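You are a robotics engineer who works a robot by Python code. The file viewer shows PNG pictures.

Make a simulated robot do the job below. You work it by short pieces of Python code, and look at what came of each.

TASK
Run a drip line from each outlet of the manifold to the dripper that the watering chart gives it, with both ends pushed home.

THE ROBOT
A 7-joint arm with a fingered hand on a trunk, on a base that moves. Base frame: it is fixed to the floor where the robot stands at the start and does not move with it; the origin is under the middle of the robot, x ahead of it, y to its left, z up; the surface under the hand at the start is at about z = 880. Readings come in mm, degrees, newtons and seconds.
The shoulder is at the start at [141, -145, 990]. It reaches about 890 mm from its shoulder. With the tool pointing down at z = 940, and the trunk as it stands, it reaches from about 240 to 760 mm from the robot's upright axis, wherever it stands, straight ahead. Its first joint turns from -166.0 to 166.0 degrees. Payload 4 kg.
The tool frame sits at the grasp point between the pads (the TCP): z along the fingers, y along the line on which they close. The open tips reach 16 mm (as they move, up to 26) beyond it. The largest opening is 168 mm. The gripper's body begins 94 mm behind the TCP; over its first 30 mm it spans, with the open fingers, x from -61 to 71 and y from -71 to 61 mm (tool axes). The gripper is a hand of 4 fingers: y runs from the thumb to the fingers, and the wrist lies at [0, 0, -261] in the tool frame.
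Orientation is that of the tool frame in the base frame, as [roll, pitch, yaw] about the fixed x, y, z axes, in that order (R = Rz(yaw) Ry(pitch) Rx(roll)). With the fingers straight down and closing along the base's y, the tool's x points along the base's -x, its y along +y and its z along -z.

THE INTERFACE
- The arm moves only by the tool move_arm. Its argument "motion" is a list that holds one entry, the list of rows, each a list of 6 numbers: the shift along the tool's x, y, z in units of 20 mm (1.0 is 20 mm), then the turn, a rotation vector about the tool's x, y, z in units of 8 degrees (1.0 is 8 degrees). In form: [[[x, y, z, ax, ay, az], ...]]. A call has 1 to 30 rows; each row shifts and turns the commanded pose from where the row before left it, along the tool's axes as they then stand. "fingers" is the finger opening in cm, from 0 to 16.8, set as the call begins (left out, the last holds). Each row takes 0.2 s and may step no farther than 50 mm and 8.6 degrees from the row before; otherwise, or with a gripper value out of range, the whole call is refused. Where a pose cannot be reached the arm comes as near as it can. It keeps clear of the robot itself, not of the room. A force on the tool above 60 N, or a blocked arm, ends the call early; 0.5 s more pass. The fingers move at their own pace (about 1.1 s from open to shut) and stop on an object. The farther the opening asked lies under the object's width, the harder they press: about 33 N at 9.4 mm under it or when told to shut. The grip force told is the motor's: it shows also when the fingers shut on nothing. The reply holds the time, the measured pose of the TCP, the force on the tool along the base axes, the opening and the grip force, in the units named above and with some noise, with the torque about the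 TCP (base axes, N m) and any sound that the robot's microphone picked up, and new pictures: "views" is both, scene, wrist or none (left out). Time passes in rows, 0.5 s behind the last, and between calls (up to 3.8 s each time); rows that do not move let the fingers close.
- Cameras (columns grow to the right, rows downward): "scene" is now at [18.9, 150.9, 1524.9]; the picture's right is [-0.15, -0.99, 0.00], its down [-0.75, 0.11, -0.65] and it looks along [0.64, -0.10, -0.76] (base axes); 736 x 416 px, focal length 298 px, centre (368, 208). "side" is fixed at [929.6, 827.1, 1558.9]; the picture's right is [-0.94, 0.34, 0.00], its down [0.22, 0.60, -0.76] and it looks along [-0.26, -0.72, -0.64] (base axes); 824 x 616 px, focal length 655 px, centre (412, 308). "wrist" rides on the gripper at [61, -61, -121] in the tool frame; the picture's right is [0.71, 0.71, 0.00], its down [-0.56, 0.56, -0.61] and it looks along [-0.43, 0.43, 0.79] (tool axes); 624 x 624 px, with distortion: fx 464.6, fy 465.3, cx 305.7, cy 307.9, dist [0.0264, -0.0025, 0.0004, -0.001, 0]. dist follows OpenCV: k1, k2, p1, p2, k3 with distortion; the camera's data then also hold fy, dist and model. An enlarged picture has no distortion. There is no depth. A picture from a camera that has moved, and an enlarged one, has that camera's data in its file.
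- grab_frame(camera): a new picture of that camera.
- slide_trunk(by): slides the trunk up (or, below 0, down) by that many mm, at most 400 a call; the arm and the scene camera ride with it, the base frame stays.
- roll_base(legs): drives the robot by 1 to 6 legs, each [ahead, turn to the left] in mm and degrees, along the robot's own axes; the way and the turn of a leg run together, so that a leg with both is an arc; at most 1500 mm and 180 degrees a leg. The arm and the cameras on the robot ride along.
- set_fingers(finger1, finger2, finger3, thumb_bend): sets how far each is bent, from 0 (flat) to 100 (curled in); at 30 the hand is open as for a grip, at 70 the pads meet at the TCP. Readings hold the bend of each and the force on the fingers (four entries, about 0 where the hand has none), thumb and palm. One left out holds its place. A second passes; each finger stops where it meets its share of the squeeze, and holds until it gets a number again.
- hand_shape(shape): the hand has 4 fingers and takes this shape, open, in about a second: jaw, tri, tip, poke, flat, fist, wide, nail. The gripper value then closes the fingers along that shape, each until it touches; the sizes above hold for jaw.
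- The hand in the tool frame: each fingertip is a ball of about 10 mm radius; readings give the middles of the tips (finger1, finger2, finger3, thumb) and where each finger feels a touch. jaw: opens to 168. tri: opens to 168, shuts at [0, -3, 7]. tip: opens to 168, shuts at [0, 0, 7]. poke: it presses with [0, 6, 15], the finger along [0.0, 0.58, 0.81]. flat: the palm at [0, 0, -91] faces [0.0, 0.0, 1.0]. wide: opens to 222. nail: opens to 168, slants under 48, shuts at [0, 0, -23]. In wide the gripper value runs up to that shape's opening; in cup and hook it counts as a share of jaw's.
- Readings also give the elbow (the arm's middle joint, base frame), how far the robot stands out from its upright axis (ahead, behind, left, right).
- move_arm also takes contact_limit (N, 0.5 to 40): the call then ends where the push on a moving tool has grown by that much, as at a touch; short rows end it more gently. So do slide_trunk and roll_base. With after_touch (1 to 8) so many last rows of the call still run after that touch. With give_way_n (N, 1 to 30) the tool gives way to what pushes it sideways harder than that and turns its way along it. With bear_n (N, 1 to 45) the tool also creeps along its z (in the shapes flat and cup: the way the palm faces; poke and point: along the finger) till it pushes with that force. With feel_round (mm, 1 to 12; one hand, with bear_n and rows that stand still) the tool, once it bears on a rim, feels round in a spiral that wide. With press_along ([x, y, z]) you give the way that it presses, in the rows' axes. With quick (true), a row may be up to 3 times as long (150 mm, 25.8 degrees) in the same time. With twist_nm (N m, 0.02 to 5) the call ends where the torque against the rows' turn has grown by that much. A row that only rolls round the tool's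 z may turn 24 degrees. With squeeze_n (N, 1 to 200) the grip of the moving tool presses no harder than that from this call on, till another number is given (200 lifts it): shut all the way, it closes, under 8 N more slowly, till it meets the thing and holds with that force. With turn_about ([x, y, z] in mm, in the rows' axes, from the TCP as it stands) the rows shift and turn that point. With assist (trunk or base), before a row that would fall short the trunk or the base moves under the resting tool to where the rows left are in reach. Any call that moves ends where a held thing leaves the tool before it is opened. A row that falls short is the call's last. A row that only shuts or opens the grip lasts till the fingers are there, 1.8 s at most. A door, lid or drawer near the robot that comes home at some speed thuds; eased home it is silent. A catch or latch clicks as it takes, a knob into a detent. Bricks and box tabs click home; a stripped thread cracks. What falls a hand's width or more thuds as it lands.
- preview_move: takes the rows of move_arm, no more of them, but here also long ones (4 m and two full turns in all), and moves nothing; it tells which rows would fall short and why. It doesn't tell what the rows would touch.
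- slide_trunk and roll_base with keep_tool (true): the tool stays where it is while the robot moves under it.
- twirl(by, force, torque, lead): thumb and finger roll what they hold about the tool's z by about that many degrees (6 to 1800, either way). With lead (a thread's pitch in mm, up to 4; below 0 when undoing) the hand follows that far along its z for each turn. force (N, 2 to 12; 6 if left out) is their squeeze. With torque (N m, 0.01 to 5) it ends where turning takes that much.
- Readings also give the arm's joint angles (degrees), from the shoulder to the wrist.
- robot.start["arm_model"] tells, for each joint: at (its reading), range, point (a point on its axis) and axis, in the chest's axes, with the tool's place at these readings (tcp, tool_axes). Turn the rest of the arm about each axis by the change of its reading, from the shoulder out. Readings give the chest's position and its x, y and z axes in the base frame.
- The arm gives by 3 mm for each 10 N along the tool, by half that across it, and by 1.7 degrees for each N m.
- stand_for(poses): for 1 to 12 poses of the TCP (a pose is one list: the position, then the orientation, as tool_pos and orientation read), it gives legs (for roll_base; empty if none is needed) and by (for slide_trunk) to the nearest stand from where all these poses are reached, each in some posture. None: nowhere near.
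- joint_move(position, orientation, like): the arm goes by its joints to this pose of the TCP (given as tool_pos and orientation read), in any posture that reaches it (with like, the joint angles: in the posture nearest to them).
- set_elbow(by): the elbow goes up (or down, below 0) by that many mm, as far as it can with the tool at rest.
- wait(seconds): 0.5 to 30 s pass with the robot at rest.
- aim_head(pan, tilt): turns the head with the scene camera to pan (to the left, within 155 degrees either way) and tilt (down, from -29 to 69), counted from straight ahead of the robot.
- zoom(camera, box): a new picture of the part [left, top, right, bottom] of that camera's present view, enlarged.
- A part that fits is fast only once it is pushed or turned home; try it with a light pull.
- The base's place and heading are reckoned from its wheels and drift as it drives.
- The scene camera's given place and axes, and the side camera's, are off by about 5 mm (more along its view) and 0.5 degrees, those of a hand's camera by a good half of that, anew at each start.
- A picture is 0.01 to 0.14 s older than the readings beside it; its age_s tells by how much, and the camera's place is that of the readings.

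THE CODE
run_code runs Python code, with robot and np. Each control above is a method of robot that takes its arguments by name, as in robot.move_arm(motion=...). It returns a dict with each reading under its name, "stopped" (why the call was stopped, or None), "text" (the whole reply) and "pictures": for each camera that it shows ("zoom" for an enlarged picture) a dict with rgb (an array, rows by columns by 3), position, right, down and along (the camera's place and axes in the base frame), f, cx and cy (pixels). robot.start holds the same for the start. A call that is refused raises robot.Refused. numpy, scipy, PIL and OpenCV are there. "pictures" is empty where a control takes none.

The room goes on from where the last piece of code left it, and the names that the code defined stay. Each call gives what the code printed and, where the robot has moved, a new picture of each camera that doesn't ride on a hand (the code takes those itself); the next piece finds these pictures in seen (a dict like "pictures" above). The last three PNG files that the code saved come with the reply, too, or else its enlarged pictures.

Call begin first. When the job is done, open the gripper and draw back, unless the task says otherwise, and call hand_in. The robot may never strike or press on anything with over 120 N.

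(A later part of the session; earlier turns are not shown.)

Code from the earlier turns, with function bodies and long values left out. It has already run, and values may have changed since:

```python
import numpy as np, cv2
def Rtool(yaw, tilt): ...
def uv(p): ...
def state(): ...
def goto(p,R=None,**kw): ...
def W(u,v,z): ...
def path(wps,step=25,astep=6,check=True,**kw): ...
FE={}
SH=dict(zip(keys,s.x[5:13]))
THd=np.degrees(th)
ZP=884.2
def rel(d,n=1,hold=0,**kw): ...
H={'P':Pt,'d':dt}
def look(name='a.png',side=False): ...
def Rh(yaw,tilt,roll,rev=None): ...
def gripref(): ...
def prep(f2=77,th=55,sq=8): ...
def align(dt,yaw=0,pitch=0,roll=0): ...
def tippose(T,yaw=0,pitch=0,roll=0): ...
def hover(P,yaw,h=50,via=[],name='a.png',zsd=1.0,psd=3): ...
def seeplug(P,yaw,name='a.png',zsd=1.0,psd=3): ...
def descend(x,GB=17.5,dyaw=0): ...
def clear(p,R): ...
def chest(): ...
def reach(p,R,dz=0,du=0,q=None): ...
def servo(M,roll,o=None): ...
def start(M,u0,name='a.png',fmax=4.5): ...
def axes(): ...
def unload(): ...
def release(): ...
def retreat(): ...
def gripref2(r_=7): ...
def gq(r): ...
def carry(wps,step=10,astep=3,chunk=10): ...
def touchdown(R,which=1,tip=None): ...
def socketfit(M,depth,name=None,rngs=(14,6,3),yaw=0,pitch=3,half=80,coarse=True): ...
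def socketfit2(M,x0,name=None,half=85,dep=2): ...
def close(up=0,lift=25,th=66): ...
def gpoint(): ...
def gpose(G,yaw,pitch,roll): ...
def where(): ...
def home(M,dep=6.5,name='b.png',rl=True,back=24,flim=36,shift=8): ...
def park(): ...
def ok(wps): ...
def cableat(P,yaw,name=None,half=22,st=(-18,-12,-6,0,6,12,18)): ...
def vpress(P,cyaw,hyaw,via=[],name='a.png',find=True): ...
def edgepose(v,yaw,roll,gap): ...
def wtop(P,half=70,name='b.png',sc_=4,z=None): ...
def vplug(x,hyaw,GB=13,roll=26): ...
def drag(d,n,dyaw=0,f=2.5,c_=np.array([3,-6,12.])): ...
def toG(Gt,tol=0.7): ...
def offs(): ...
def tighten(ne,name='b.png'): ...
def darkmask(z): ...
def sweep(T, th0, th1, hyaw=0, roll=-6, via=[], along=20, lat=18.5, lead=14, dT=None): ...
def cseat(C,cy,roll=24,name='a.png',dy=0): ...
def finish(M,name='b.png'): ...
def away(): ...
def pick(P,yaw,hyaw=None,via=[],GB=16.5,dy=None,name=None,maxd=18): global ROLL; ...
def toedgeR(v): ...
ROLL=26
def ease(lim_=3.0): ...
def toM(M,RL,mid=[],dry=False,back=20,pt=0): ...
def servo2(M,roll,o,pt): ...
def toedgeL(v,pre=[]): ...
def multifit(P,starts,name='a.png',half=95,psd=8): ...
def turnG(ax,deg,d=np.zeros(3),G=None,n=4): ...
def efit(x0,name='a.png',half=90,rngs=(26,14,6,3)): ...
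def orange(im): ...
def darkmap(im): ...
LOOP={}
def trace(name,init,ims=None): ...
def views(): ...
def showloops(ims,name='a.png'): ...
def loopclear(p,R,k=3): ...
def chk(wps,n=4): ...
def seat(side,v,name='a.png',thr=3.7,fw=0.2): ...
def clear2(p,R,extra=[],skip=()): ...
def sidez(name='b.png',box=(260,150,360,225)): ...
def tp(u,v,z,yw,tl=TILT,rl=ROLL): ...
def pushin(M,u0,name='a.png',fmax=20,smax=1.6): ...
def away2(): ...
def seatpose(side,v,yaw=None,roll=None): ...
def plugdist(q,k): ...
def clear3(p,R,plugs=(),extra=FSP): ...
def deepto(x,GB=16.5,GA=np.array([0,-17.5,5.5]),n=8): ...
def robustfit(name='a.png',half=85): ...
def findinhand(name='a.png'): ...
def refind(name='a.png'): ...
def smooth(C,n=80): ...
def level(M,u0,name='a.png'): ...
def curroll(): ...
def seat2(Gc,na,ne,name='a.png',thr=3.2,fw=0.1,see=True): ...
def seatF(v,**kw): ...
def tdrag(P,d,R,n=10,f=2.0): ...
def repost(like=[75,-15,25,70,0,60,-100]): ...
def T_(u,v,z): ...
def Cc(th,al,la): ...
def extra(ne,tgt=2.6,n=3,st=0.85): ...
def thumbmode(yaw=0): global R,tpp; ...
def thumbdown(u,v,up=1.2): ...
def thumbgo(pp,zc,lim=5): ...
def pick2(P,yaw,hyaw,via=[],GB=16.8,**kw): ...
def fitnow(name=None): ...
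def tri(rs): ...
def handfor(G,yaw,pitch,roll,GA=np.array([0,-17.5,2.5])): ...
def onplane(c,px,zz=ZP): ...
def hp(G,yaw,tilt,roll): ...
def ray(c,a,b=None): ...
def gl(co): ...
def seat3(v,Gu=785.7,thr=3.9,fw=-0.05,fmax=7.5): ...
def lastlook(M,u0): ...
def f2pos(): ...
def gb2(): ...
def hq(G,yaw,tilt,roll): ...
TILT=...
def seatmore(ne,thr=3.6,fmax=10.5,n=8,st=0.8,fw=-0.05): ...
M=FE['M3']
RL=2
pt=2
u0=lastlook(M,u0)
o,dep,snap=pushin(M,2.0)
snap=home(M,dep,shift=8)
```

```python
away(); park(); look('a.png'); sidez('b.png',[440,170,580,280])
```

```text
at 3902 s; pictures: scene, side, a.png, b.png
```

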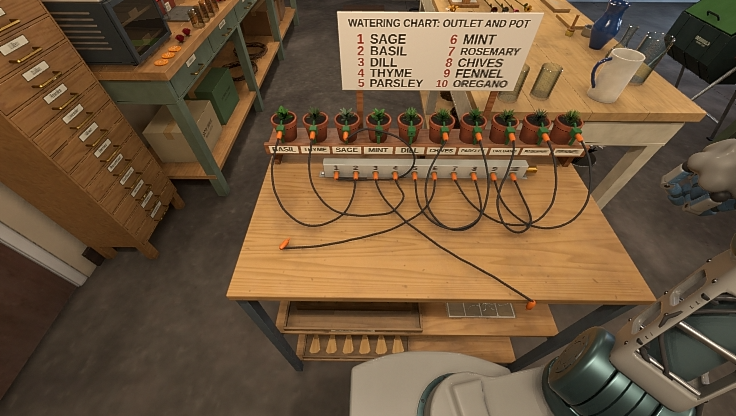

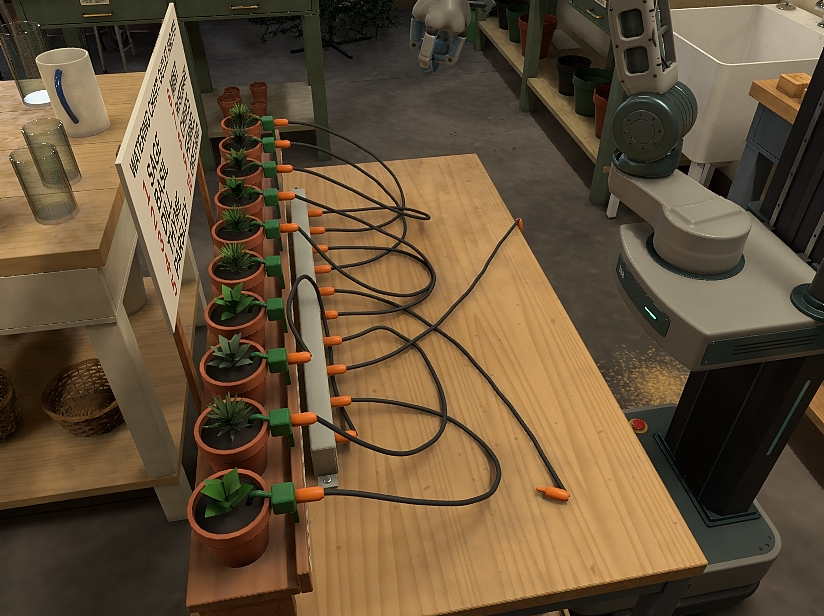

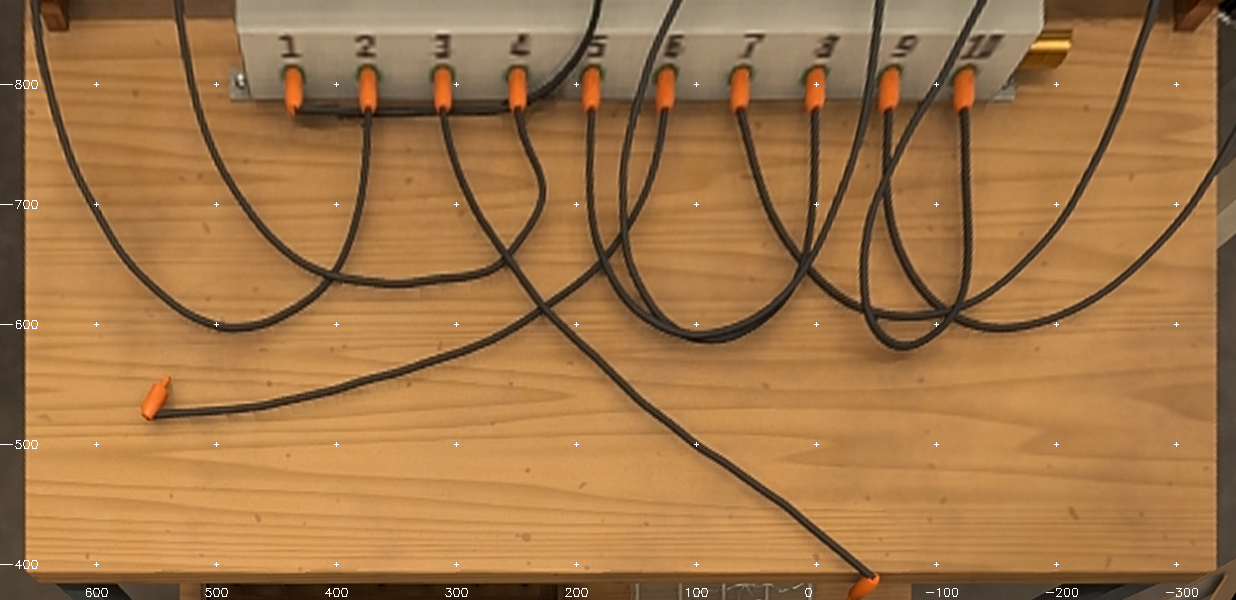

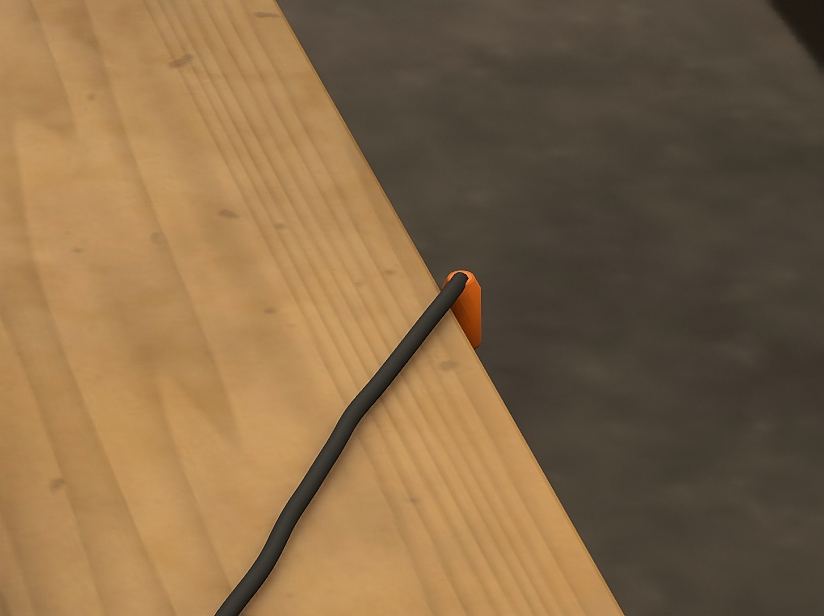

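```python
del LOOP['c6']
ims=views()
trace('c6',[(757,131,902),(693,144,888),(641,183,880),(606,240,880),(555,362,880),(535,450,880),(525,550,880)],ims)
thumbmode(0); r=state(); print(r['fingertips'],r['bend'])
for yaw in (0,-30,-60,30):
    R=Rh(yaw,20,-6)
    w=[(W(600,-100,1100),Rtool(THd,15)),T_(440,50,980),T_(425,25,890),T_(500,-30,890)]
    p,_=T_(425,25,887.3)
    print(yaw,ok(w)[:150],[uv(p+R@np.array(t)).tolist() for t in r['fingertips']])
```

```text
c6 len 519 [(757, 131, 902), (693, 149, 891), (659, 172, 885), (637, 195, 883), (617, 219, 881), (598, 250, 880), (580, 291, 880), (563, 340, 881), (546, 394, 881), (533, 464, 880)]
[[-17.0, -0.2, -25.6], [0.4, -0.2, -3.7], [21.9, 0.0, -54.9], [0.0, -50.7, 7.2]] [88.0, 76.0, 100.0, 50.0]
0 OK [[428.0125512387701, 71.79482212091877, 928.7277582993016], [419.11110845125205, 74.08399546648039, 902.3100747957369], [381.4850650512054, 68.93104252625018, 942.8249848172782], [424.99999999999994, 25.000000000000007, 887.3]]
-30 OK [[451.00635696343653, 64.01922910290462, 928.7277582993016], [444.44206805189293, 70.4524327675862, 902.3100747957369], [409.28048215344177, 84.80286631686444, 942.8249848172782], [424.99999999999994, 25.000000000000007, 887.3]]
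-60 OK [[467.0317803416747, 45.788465157482214, 928.7277582993016], [464.56354121883817, 54.641927414587414, 902.3100747957369], [441.28793136806985, 84.65056037280846, 942.8249848172782], [424.99999999999994, 25.000000000000007, 887.3]]
30 OK [[404.2115348425177, 67.0317803416747, 928.7277582993016], [395.3580725854126, 64.56354121883824, 902.3100747957369], [365.34943962719154, 41.287931368069884, 942.8249848172782], [424.99999999999994, 25.000000000000007, 887.3]]
at 3904 s; pictures: scene, side
```

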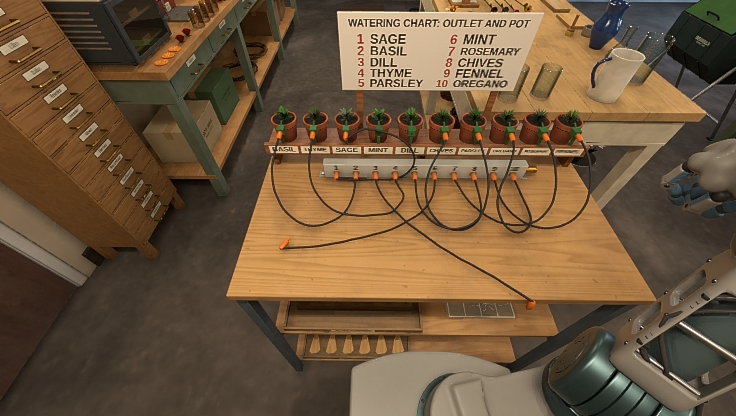

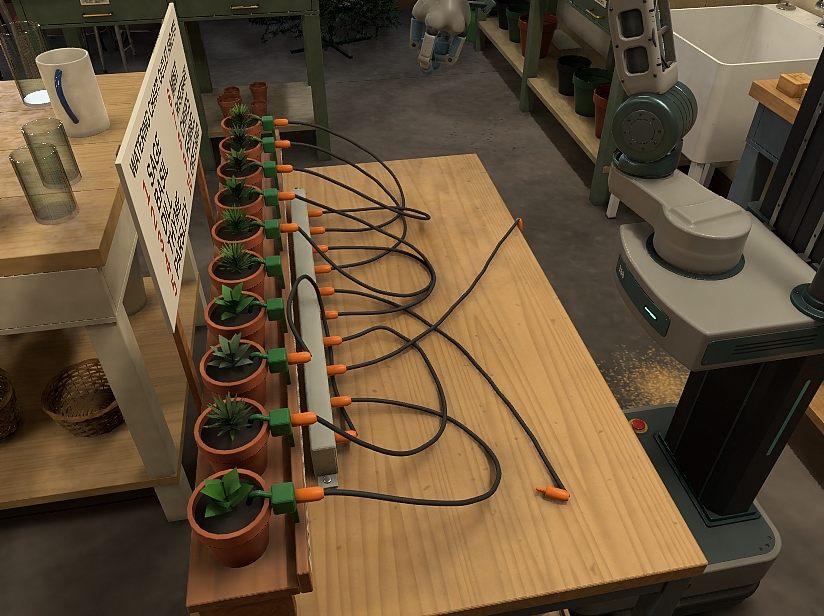

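```python
thumbmode(0)
path([(W(600,-100,1100),Rtool(THd,15)),T_(440,30,990),T_(414,18,930)])
zc=thumbdown(414,18)
thumbgo([(435,4),(470,-16)],zc); sidez('b.png',[440,150,580,280])
```

```text
STOP stopped in row 9: the force on the tool changed by as much as was asked; the commanded pos
zc 891.4324382153674 [0.1, 0.0, 0.0, 0.1, 0.1, 0.0]
[472.2 -12.5 894.2] [0.0, 0.0, 0.0, 0.0, 0.0, 0.0] [-0.3  0.2  0.8]
at 3920 s; pictures: scene, side, b.png
```

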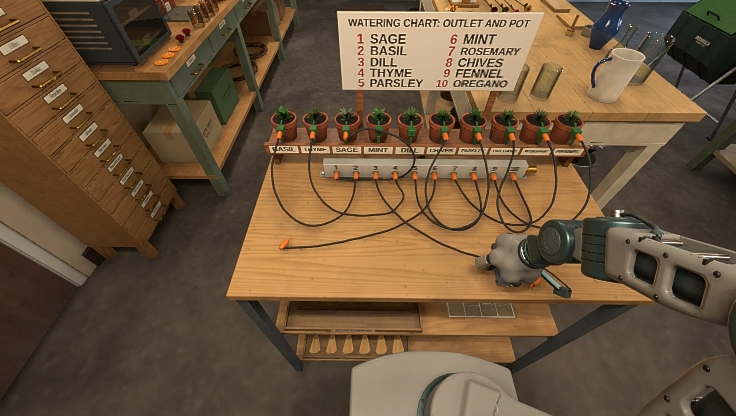

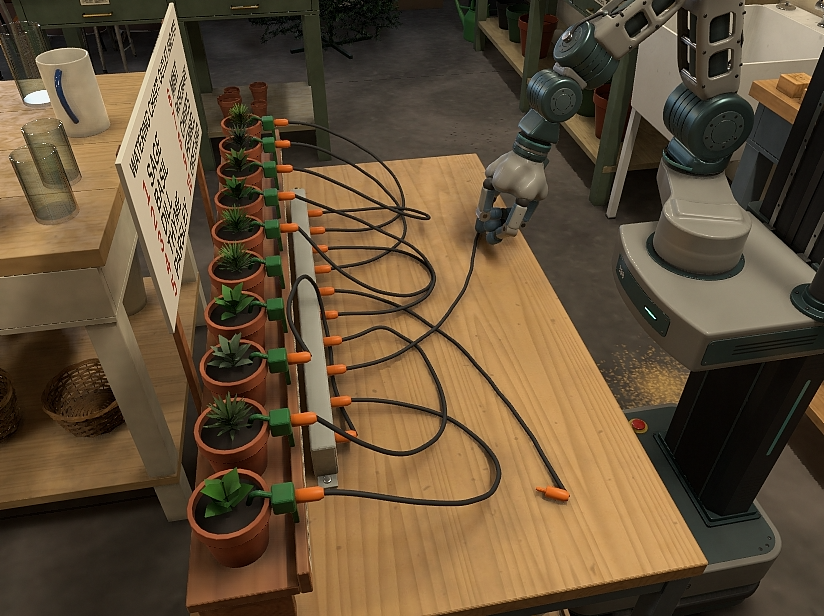

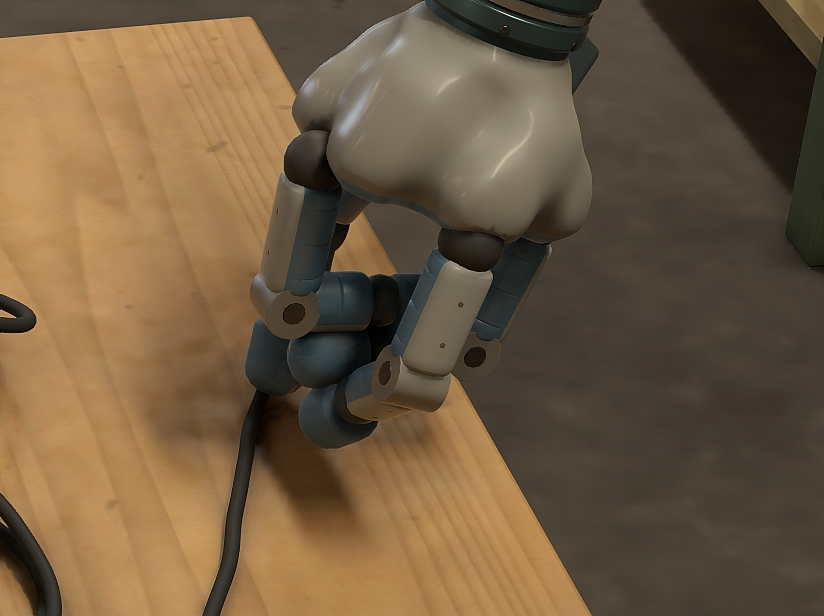

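```python
rel(W(-5,3,0),1); rel([0,0,42],3); park(); look('a.png'); sidez('b.png',[420,160,560,270])
```

```text
at 3927 s; pictures: scene, side, a.png, b.png
```

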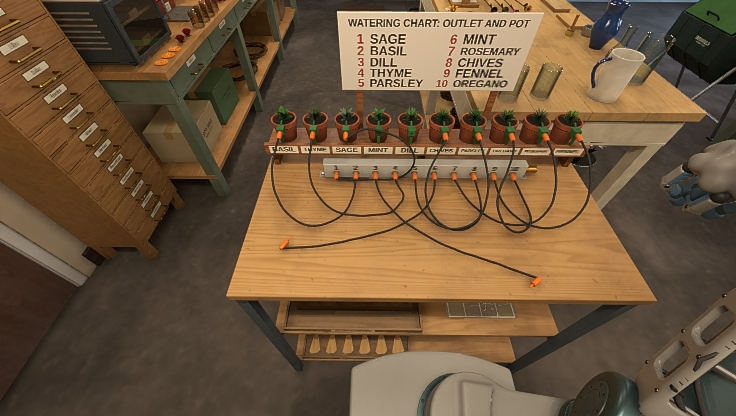

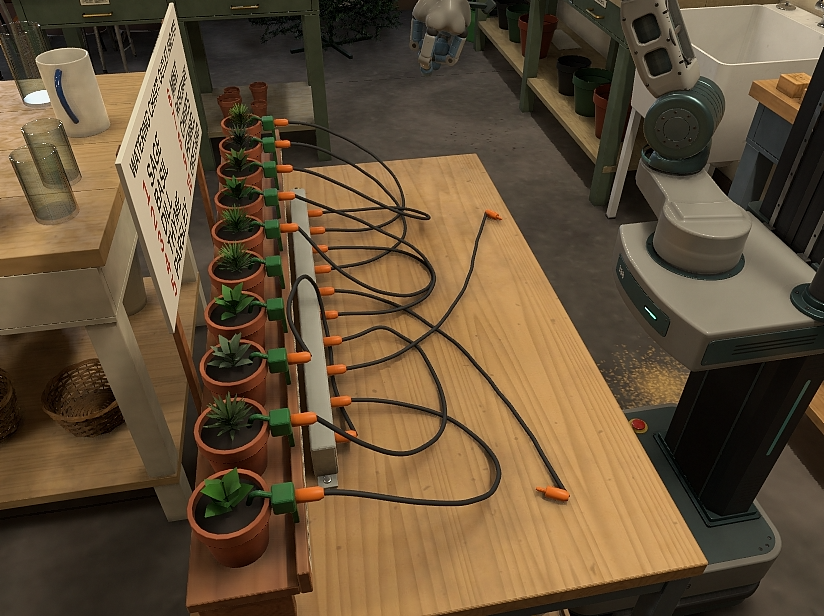

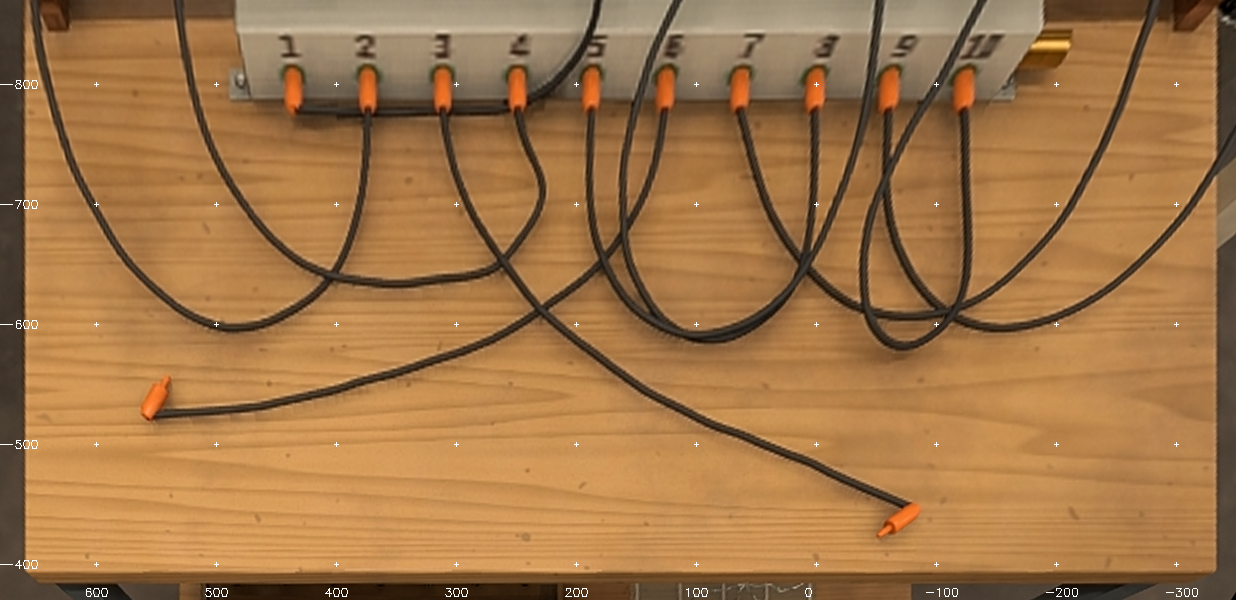

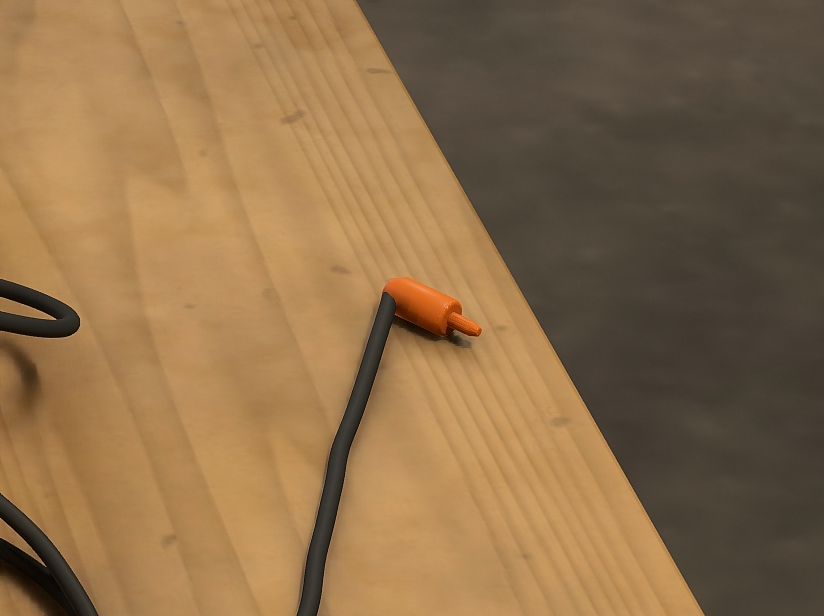

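```python
print(SH)
thumbmode(0)
path([(W(600,-100,1100),Rtool(THd,15)),T_(450,-60,990),T_(443,-46,935)]);state()
x=seeplug(W(431,-62,ZP),127,'a.png')
```

```text
{'R': np.float64(6.817846632766945), 'L': np.float64(26.90878971061705), 'Lt': np.float64(4.859422847257778), 'Rb': np.float64(4.57174365932519), 'r': np.float64(2.5866807697720327), 'Lb': np.float64(11.989857157616031), 'lt': np.float64(2.946844568585445), 'rt': np.float64(1.5616871890104957)}
plug [427.8 -59.8 884.8] [125.4  -0.7] q 0.88 116 118 j [119.3, -107.7, 1.8, 129.9, -10.8, 29.3, -95.5]
at 3934 s; pictures: scene, side, a.png
```

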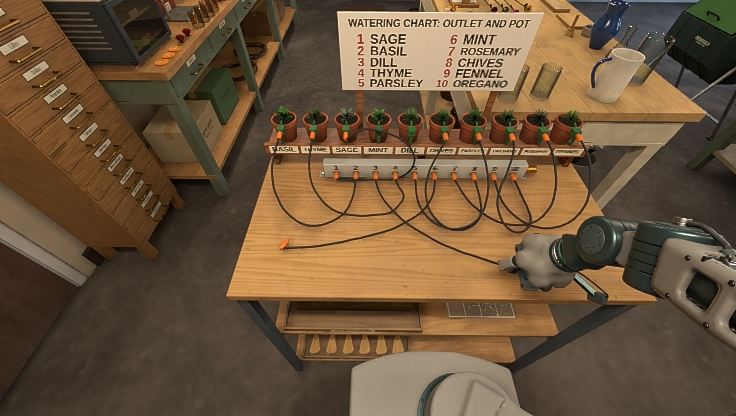

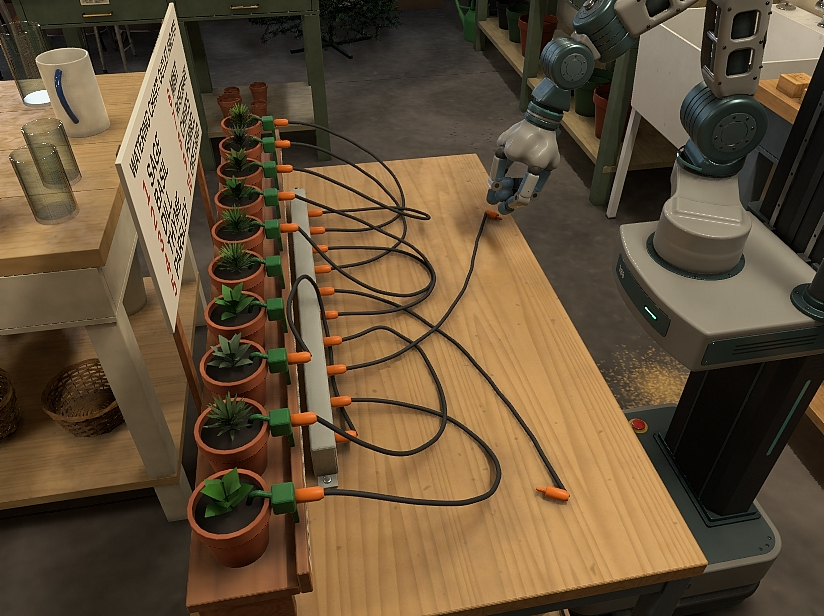

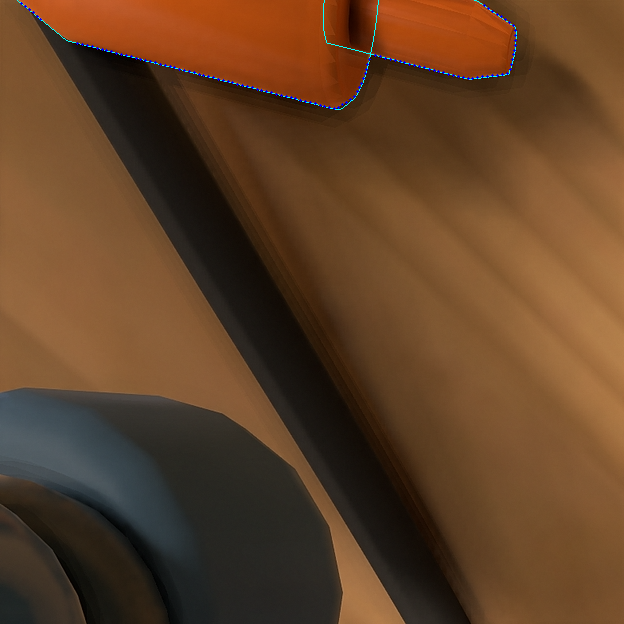

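```python
T=np.array([443.4,-81.7])
s=Cc(125,31,20.5);goto(*T_(*s,925));zc=thumbdown(*s)
thumbgo([tuple(Cc(th,26,16)) for th in range(130,200,10)],zc);state();sidez('b.png',[440,160,560,260]);wtop(W(430,-85,ZP),60,'a.png')
```

```text
STOP stopped in row 9: the force on the tool changed by as much as was asked; the commanded pos
zc 893.137702060291 [0.0, 0.0, 0.0, 0.1, 0.0, 0.1]
[416.  -71.4 892.7] [0.0, 0.0, 0.0, 0.0, 0.1, 0.1] [0.2 0.2 0. ]
at 3942 s; pictures: scene, side, b.png, a.png
```

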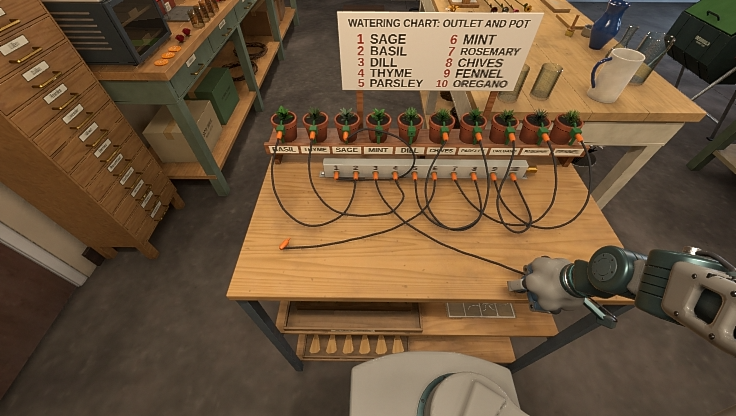

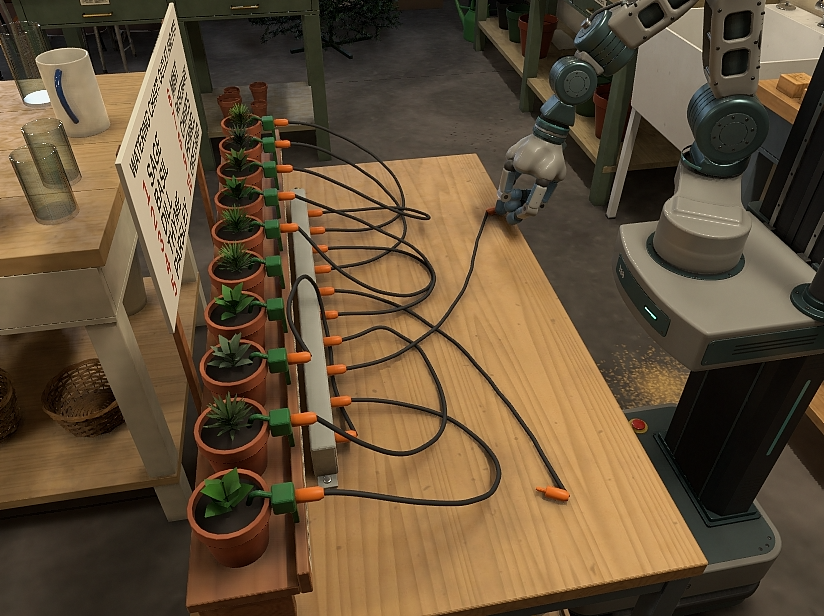

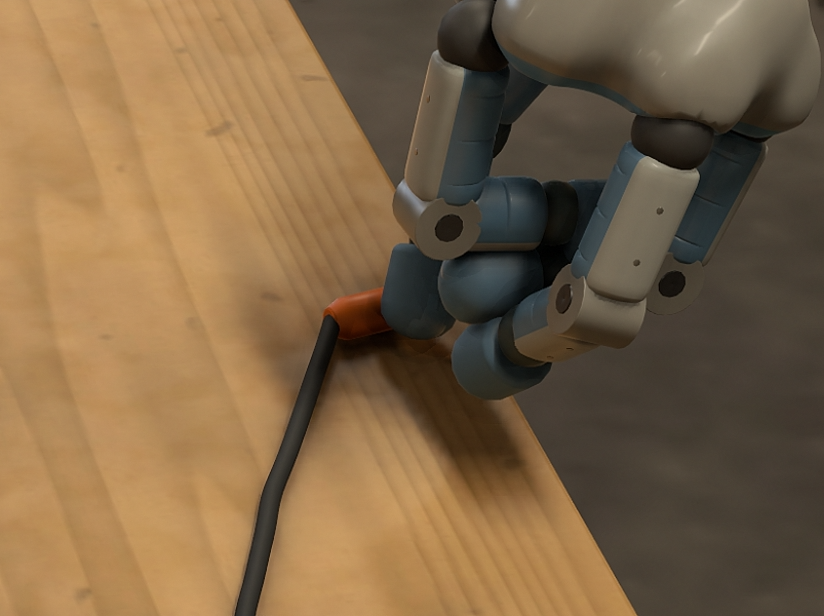

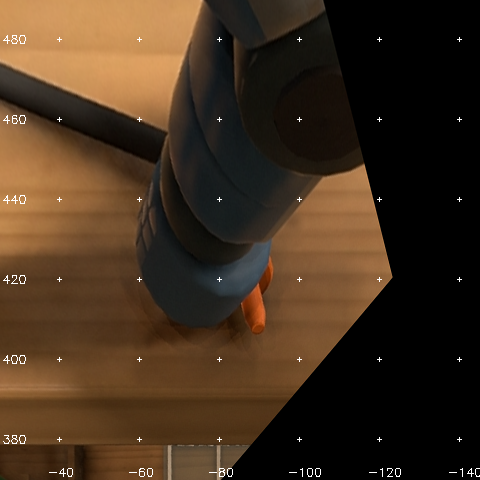

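```python
T=np.array([442.5,-82.5])
thumbgo([tuple(Cc(th,25,15.5)) for th in range(200,270,10)],zc);state();sidez('b.png',[440,160,560,260])
rel(W(-6,0,0),1);rel([0,0,42],3);park();look('a.png')
```

```text
[ 423.2 -104.9  895.1] [0.0, 0.0, 0.1, 0.0, 0.1, 0.0] [-0.1 -0.5  0.4]
at 3953 s; pictures: scene, side, b.png, a.png
```

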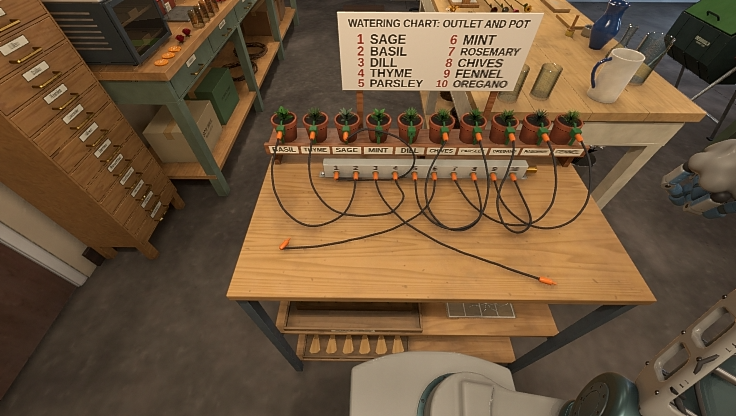

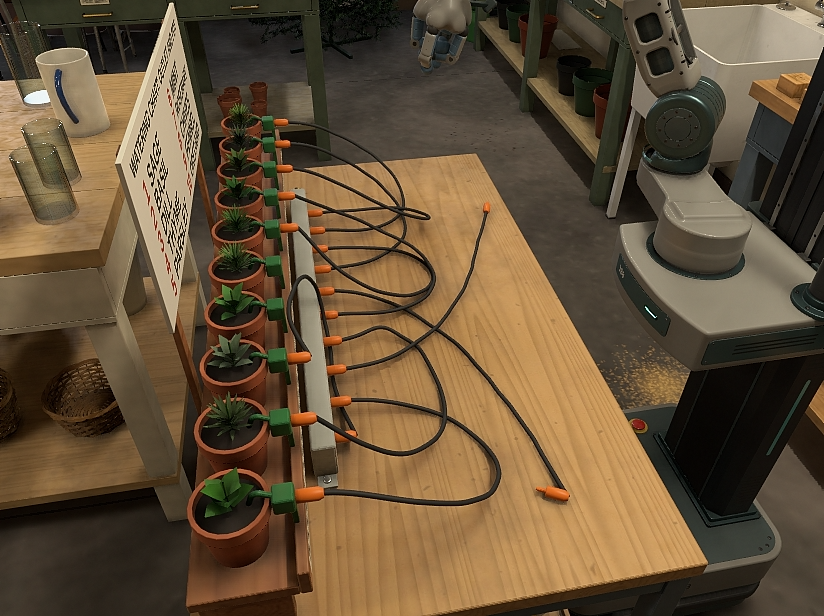

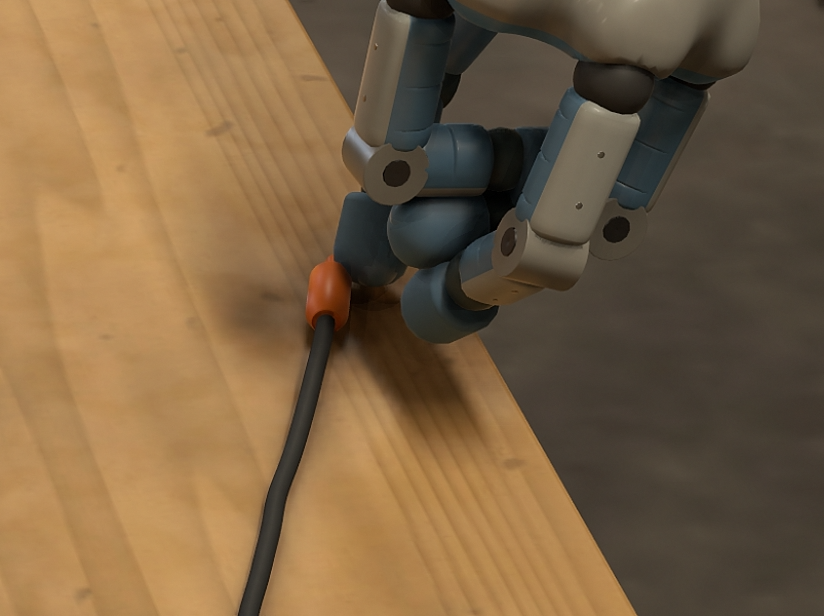

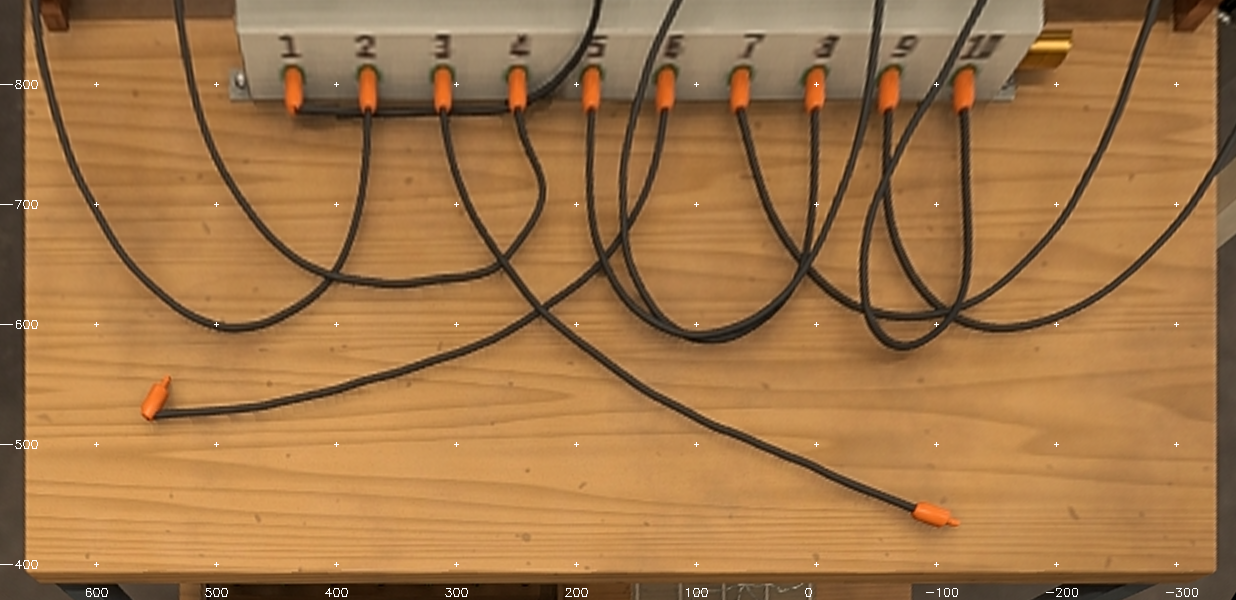

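```python
prep(78,56,8)
via=[(W(600,-100,1100),Rtool(THd,15)),(W(500,-100,1040),Rh(-55,23,12)),(W(450,-95,990),Rh(-100,23,24))]
Rg=Rh(-108,TILT,ROLL);print(ok(via+[(W(441,-93,ZP)-Rg@gripref(),Rg)]))
o=pick2(W(436,-108,ZP),-107,-108,via=via,GB=17.0)
```

```text
OK
plug [ 433.1 -104.8  885.2] [-109.4    0.3] q 0.97 169 169 j [77.5, -77.7, 36.8, 92.5, 58.9, 76.7, -31.3]
dy 1 (172.3, (0, 0, -261), 'drip') OK
STOP stopped in row 13: the force on the tool changed by as much as was asked; the commanded po
err [-0.1 -0.3  4.9] [0.0, 0.8, 0.0, 0.0, 0.0, 0.1]
b 77.0 56.0 tips [-4.2, -5.0] [-38.5, 6.9] ff 0.8 0.0 touch [[2.6, 2.7, -8.3], None] None F [ 0.4 -0.4 -0.5]
b 77.0 63.0 tips [-4.2, -5.0] [-28.1, 9.0] ff 2.6 9.0 touch [[0.5, -8.1, -0.6], [4.3, -27.1, 16.6]] 25.9 F [-1.5  0.8  6. ]
b 77.0 64.0 tips [-3.3, -3.5] [-26.3, 8.2] ff 5.8 6.0 touch [[-0.3, -7.2, 3.0], [-0.3, -19.8, 8.0]] 13.6 F [ 0.1  0.2 -0.9]
gq [-3.9  6.5]
fit 76 78 tries 19 yaw,pitch [-110.8    2.2] G [  0.  -11.6  10.4] GB 14.7 offs 8.6 d [-0.93, 0.11, 0.35]
  f2 [453.9 -95.2 913.7] th [429.2 -87.7 913.5] G [440.  -94.3 905.6] [  0.  -11.6  10.4]
offs 8.6
at 3975 s; pictures: scene, side, a.png
```

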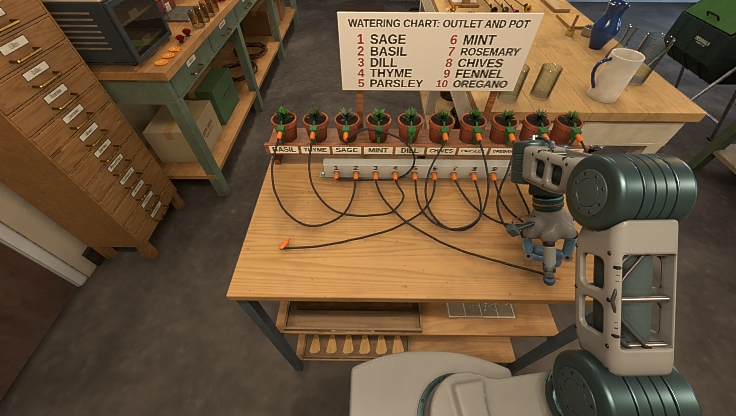

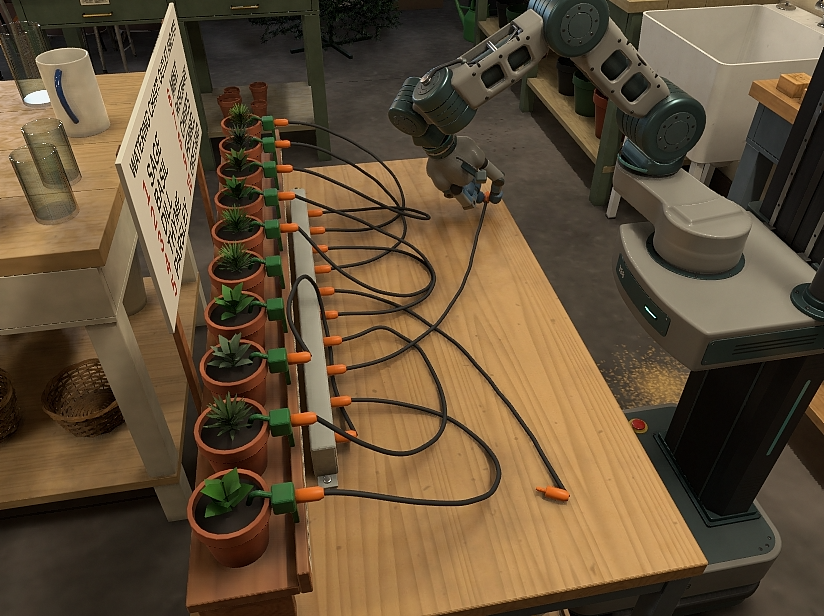

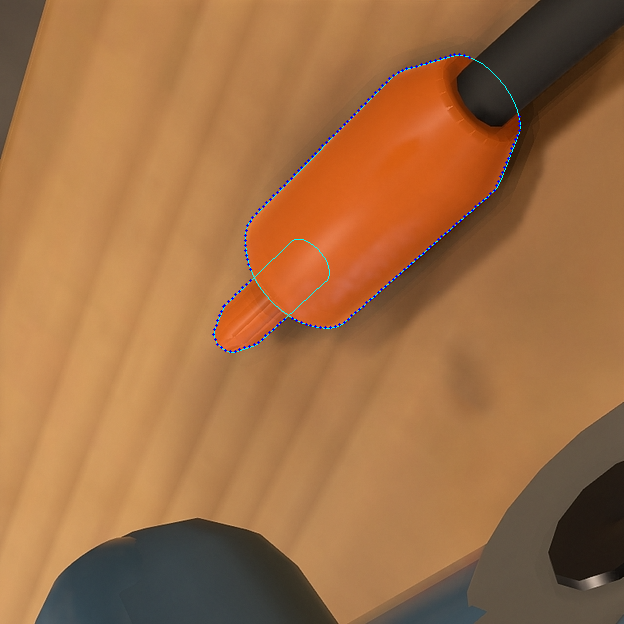

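```python
v=-18
wps=[gpose(W(425,-50,912),-102,4,22),gpose(W(396,v,900),-94,3,13)]
if chk(wps):
    carry(wps); state(); o=fitnow('b.png')
    ne=seat2(W(394.2,v,884.1),W(-0.15,0,0.99),W(-0.28,0,0.96),see=False,fw=0,thr=3.2)
```

```text
((34.2, (0, 46, -38), 'table'), (60, 'c10', (0, 47, -70)))
    ((35.4, (40, 0, -39), 'table'), (83, 'c10', (0, 46, -38)))
OK
  c [396.  -45.7 902.3] ff 5.7 6.0 11.6 [-4.4  6.8] F [ 0.  -0.7 -0.2]
   G [  0.  -11.5  10.5] offs 8.7 GB 14.8 84 [-94.4   3.7] b 77.0 64.0 [-3.3, -3.5] [-26.3, 8.2] ff 5.6 6.0 [0.  0.  0.2]
STOP stopped in row 9: the force on the tool changed by as much as was asked; the commanded pos
b 77.0 64.0 tips [-3.3, -3.5] [-26.6, 7.9] ff 5.8 6.3 touch [[0.2, -7.1, 1.7], [0.2, -18.9, 6.5]] 12.7 F [-0.  -0.4  0.5]
  f2 [407.4 -15.9 893.8] th [382.  -15.7 888.8] G [395.7 -19.5 883.2] [  0.  -11.5  10.5]
    [  0.  -11.8   9.1] 8.1 15.2 82 [-93.8   0.8] ff 7.0 5.3 [ 0.7 -0.7  6.4]
    [  0.  -12.7   8.1] 6.2 15.7 87 [-93.4   0.8] ff 6.4 4.8 [-0.6 -1.2  6. ]
    [  0.  -13.1   7.4] 5.4 16.1 88 [-93.3   0.9] ff 7.4 4.1 [ 1.2 -1.3  8.9]
    [  0.  -13.5   6.9] 5.3 16.3 88 [-93.3   0.8] ff 8.0 4.1 [ 0.4 -2.1  8.7]
    [ -0.  -14.1   6. ] 4.2 16.8 92 [-93.3   0.7] ff 8.6 4.2 [ 0.  -1.4  8.8]
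    [  0.  -14.4   5.7] 4.4 17.3 92 [-93.2   0.8] ff 10.5 4.3 [ 1.5 -3.2  9.2]
    [  0.  -15.3   4.4] 3.4 17.4 96 [-92.9   0.8] ff 12.4 3.2 [ 0.9 -2.8 10.2]
at 3994 s; pictures: scene, side, b.png, a.png
```

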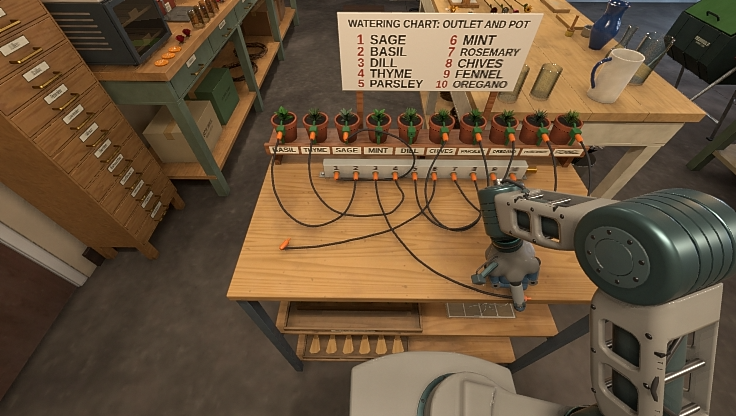

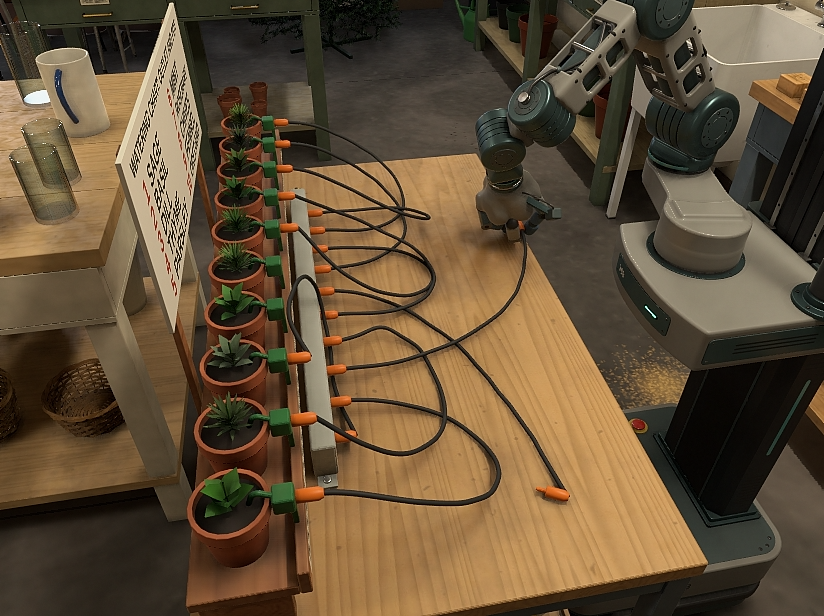

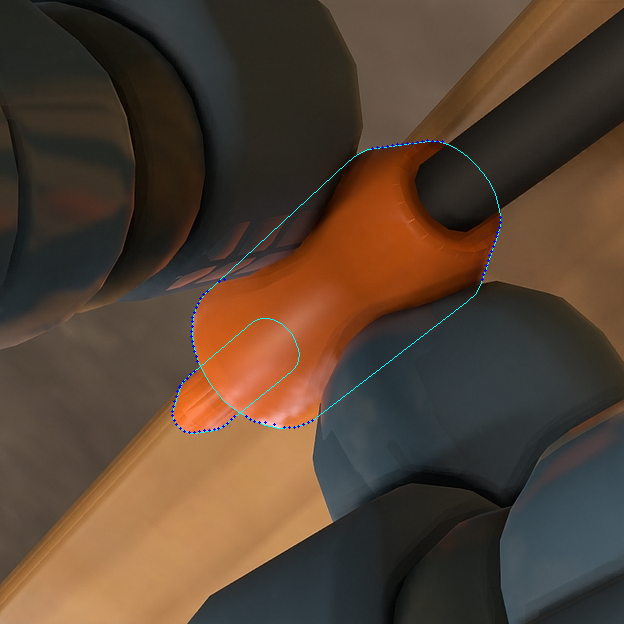

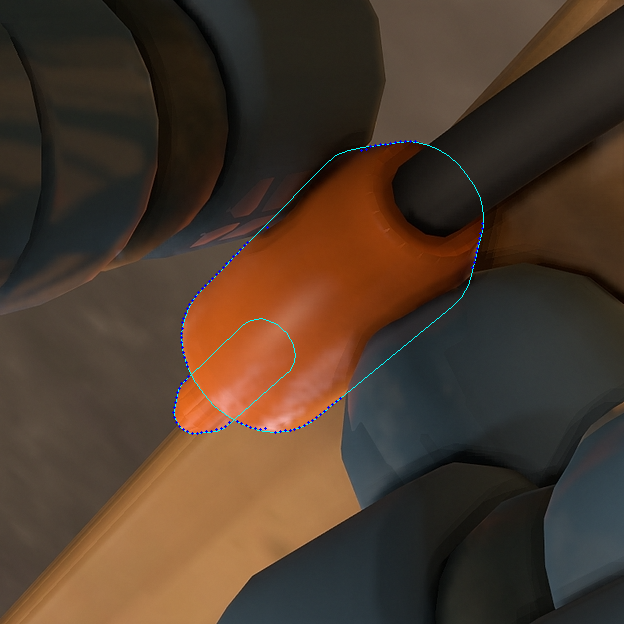

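```python
ease(); o=tighten(ne); state(); o=fitnow('a.png'); print(np.round(H['d'],2),curroll())
M=FE['D5'];print(uv(M))
for RL in (0,5,10):
    print(RL,clear(*tippose(M+W(12,0,0),0,3,RL)),loopclear(*tippose(M+W(-20,0,0),0,3,RL)),loopclear(*tippose(M+W(10,0,0),0,3,RL)))
print([tuple(int(b) for b in uv(a)) for a in LOOP['c1'][35::4]])
print([tuple(int(b) for b in uv(a)) for a in LOOP['c8'][55::4]])
```

```text
eased [ 0.6 -0.6  5. ]
b 77.0 63.0 tips [-1.8, -6.3] [-27.9, 8.6] ff 3.3 1.8 touch [[2.9, -5.8, -3.0], [-1.1, -21.4, 3.4]] 17.3 F [-1.1 -0.6  2.2]
b 77.0 65.0 tips [-3.7, -6.1] [-27.4, 11.0] ff 6.4 3.6 touch [[2.1, -8.3, -1.3], [0.0, -22.0, 5.2]] 15.3 F [ 1.4 -0.3  4.7]
b 77.0 66.0 tips [-4.4, -5.0] [-25.5, 11.9] ff 11.8 7.4 touch [[2.0, -8.1, 2.6], [-0.3, -20.9, 5.8]] 13.4 F [ 1.7 -0.8  5.6]
b 77.0 66.0 tips [-3.6, -5.8] [-23.9, 10.5] ff 13.7 12.7 touch [[1.4, -8.2, 0.3], [-0.4, -19.9, 6.4]] 13.3 F [-0.7  0.1  2.7]
b 77.0 66.0 tips [-2.4, -4.2] [-23.9, 10.5] ff 11.6 11.6 touch [[0.5, -7.0, -0.4], [0.1, -18.9, 6.1]] 13.6 F [ 0.2 -0.2  0.3]
b 77.0 66.0 tips [-2.4, -4.2] [-23.9, 10.5] ff 11.5 11.7 touch [[1.6, -7.7, -1.4], [-0.4, -18.3, 6.0]] 13.1 F [ 0.8  0.4 -0.9]
fit 80 83 tries 19 yaw,pitch [-92.    1.2] G [  0.  -12.6   6.1] GB 17.1 offs 2.8 d [-0.92, 0.15, 0.36]
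  f2 [406.6 -15.4 903. ] th [381.9 -16.8 894.7] G [394.  -17.6 896.2] [  0.  -12.6   6.1]
gq [-5.3  2.8] offs 2.8
   G [  0.  -12.5   6.3] offs 3.0 GB 17.2 89 [-92.1   1.5] b 77.0 66.0 [-2.4, -4.2] [-23.9, 10.5] ff 11.6 11.5 [0.3 1.  0.4]
[-0.9  0.1  0.4] 12.879161859777806
[ 828.   208.9 1017.3]
0 (13.2, (-16, 0, -25), 'drip') [(15, 'c1', (0, -24, 11)), (50, 'c8', (0, -24, 11)), (99, 'c5', (0, -24, 11))] [(14, 'c1', (0, -24, 11)), (51, 'c8', (0, -40, -15)), (108, 'c5', (0, -24, 11))]
5 (12.2, (-16, 0, -25), 'drip') [(16, 'c1', (0, -24, 11)), (50, 'c8', (0, -24, 11)), (100, 'c5', (0, -24, 11))] [(14, 'c1', (0, 20, -20)), (54, 'c8', (0, -40, -15)), (109, 'c5', (0, -24, 11))]
10 (11.0, (-16, 0, -25), 'drip') [(17, 'c1', (0, -24, 11)), (51, 'c8', (0, -24, 11)), (101, 'c5', (0, -24, 11))] [(9, 'c1', (0, 46, -38)), (56, 'c8', (0, -40, -15)), (110, 'c5', (0, -24, 11))]
[(785, 198, 950), (787, 203, 972), (790, 210, 987), (795, 213, 992), (803, 212, 989), (811, 215, 986), (815, 229, 996), (816, 255, 1014), (815, 291, 1030), (815, 332, 1035), (811, 371, 1029), (800, 398, 1017)]
[(616, 149, 894), (639, 162, 901), (667, 170, 912), (699, 171, 928), (734, 162, 950), (767, 144, 979), (797, 114, 1017)]
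at 4007 s; pictures: scene, side, b.png, a.png
```

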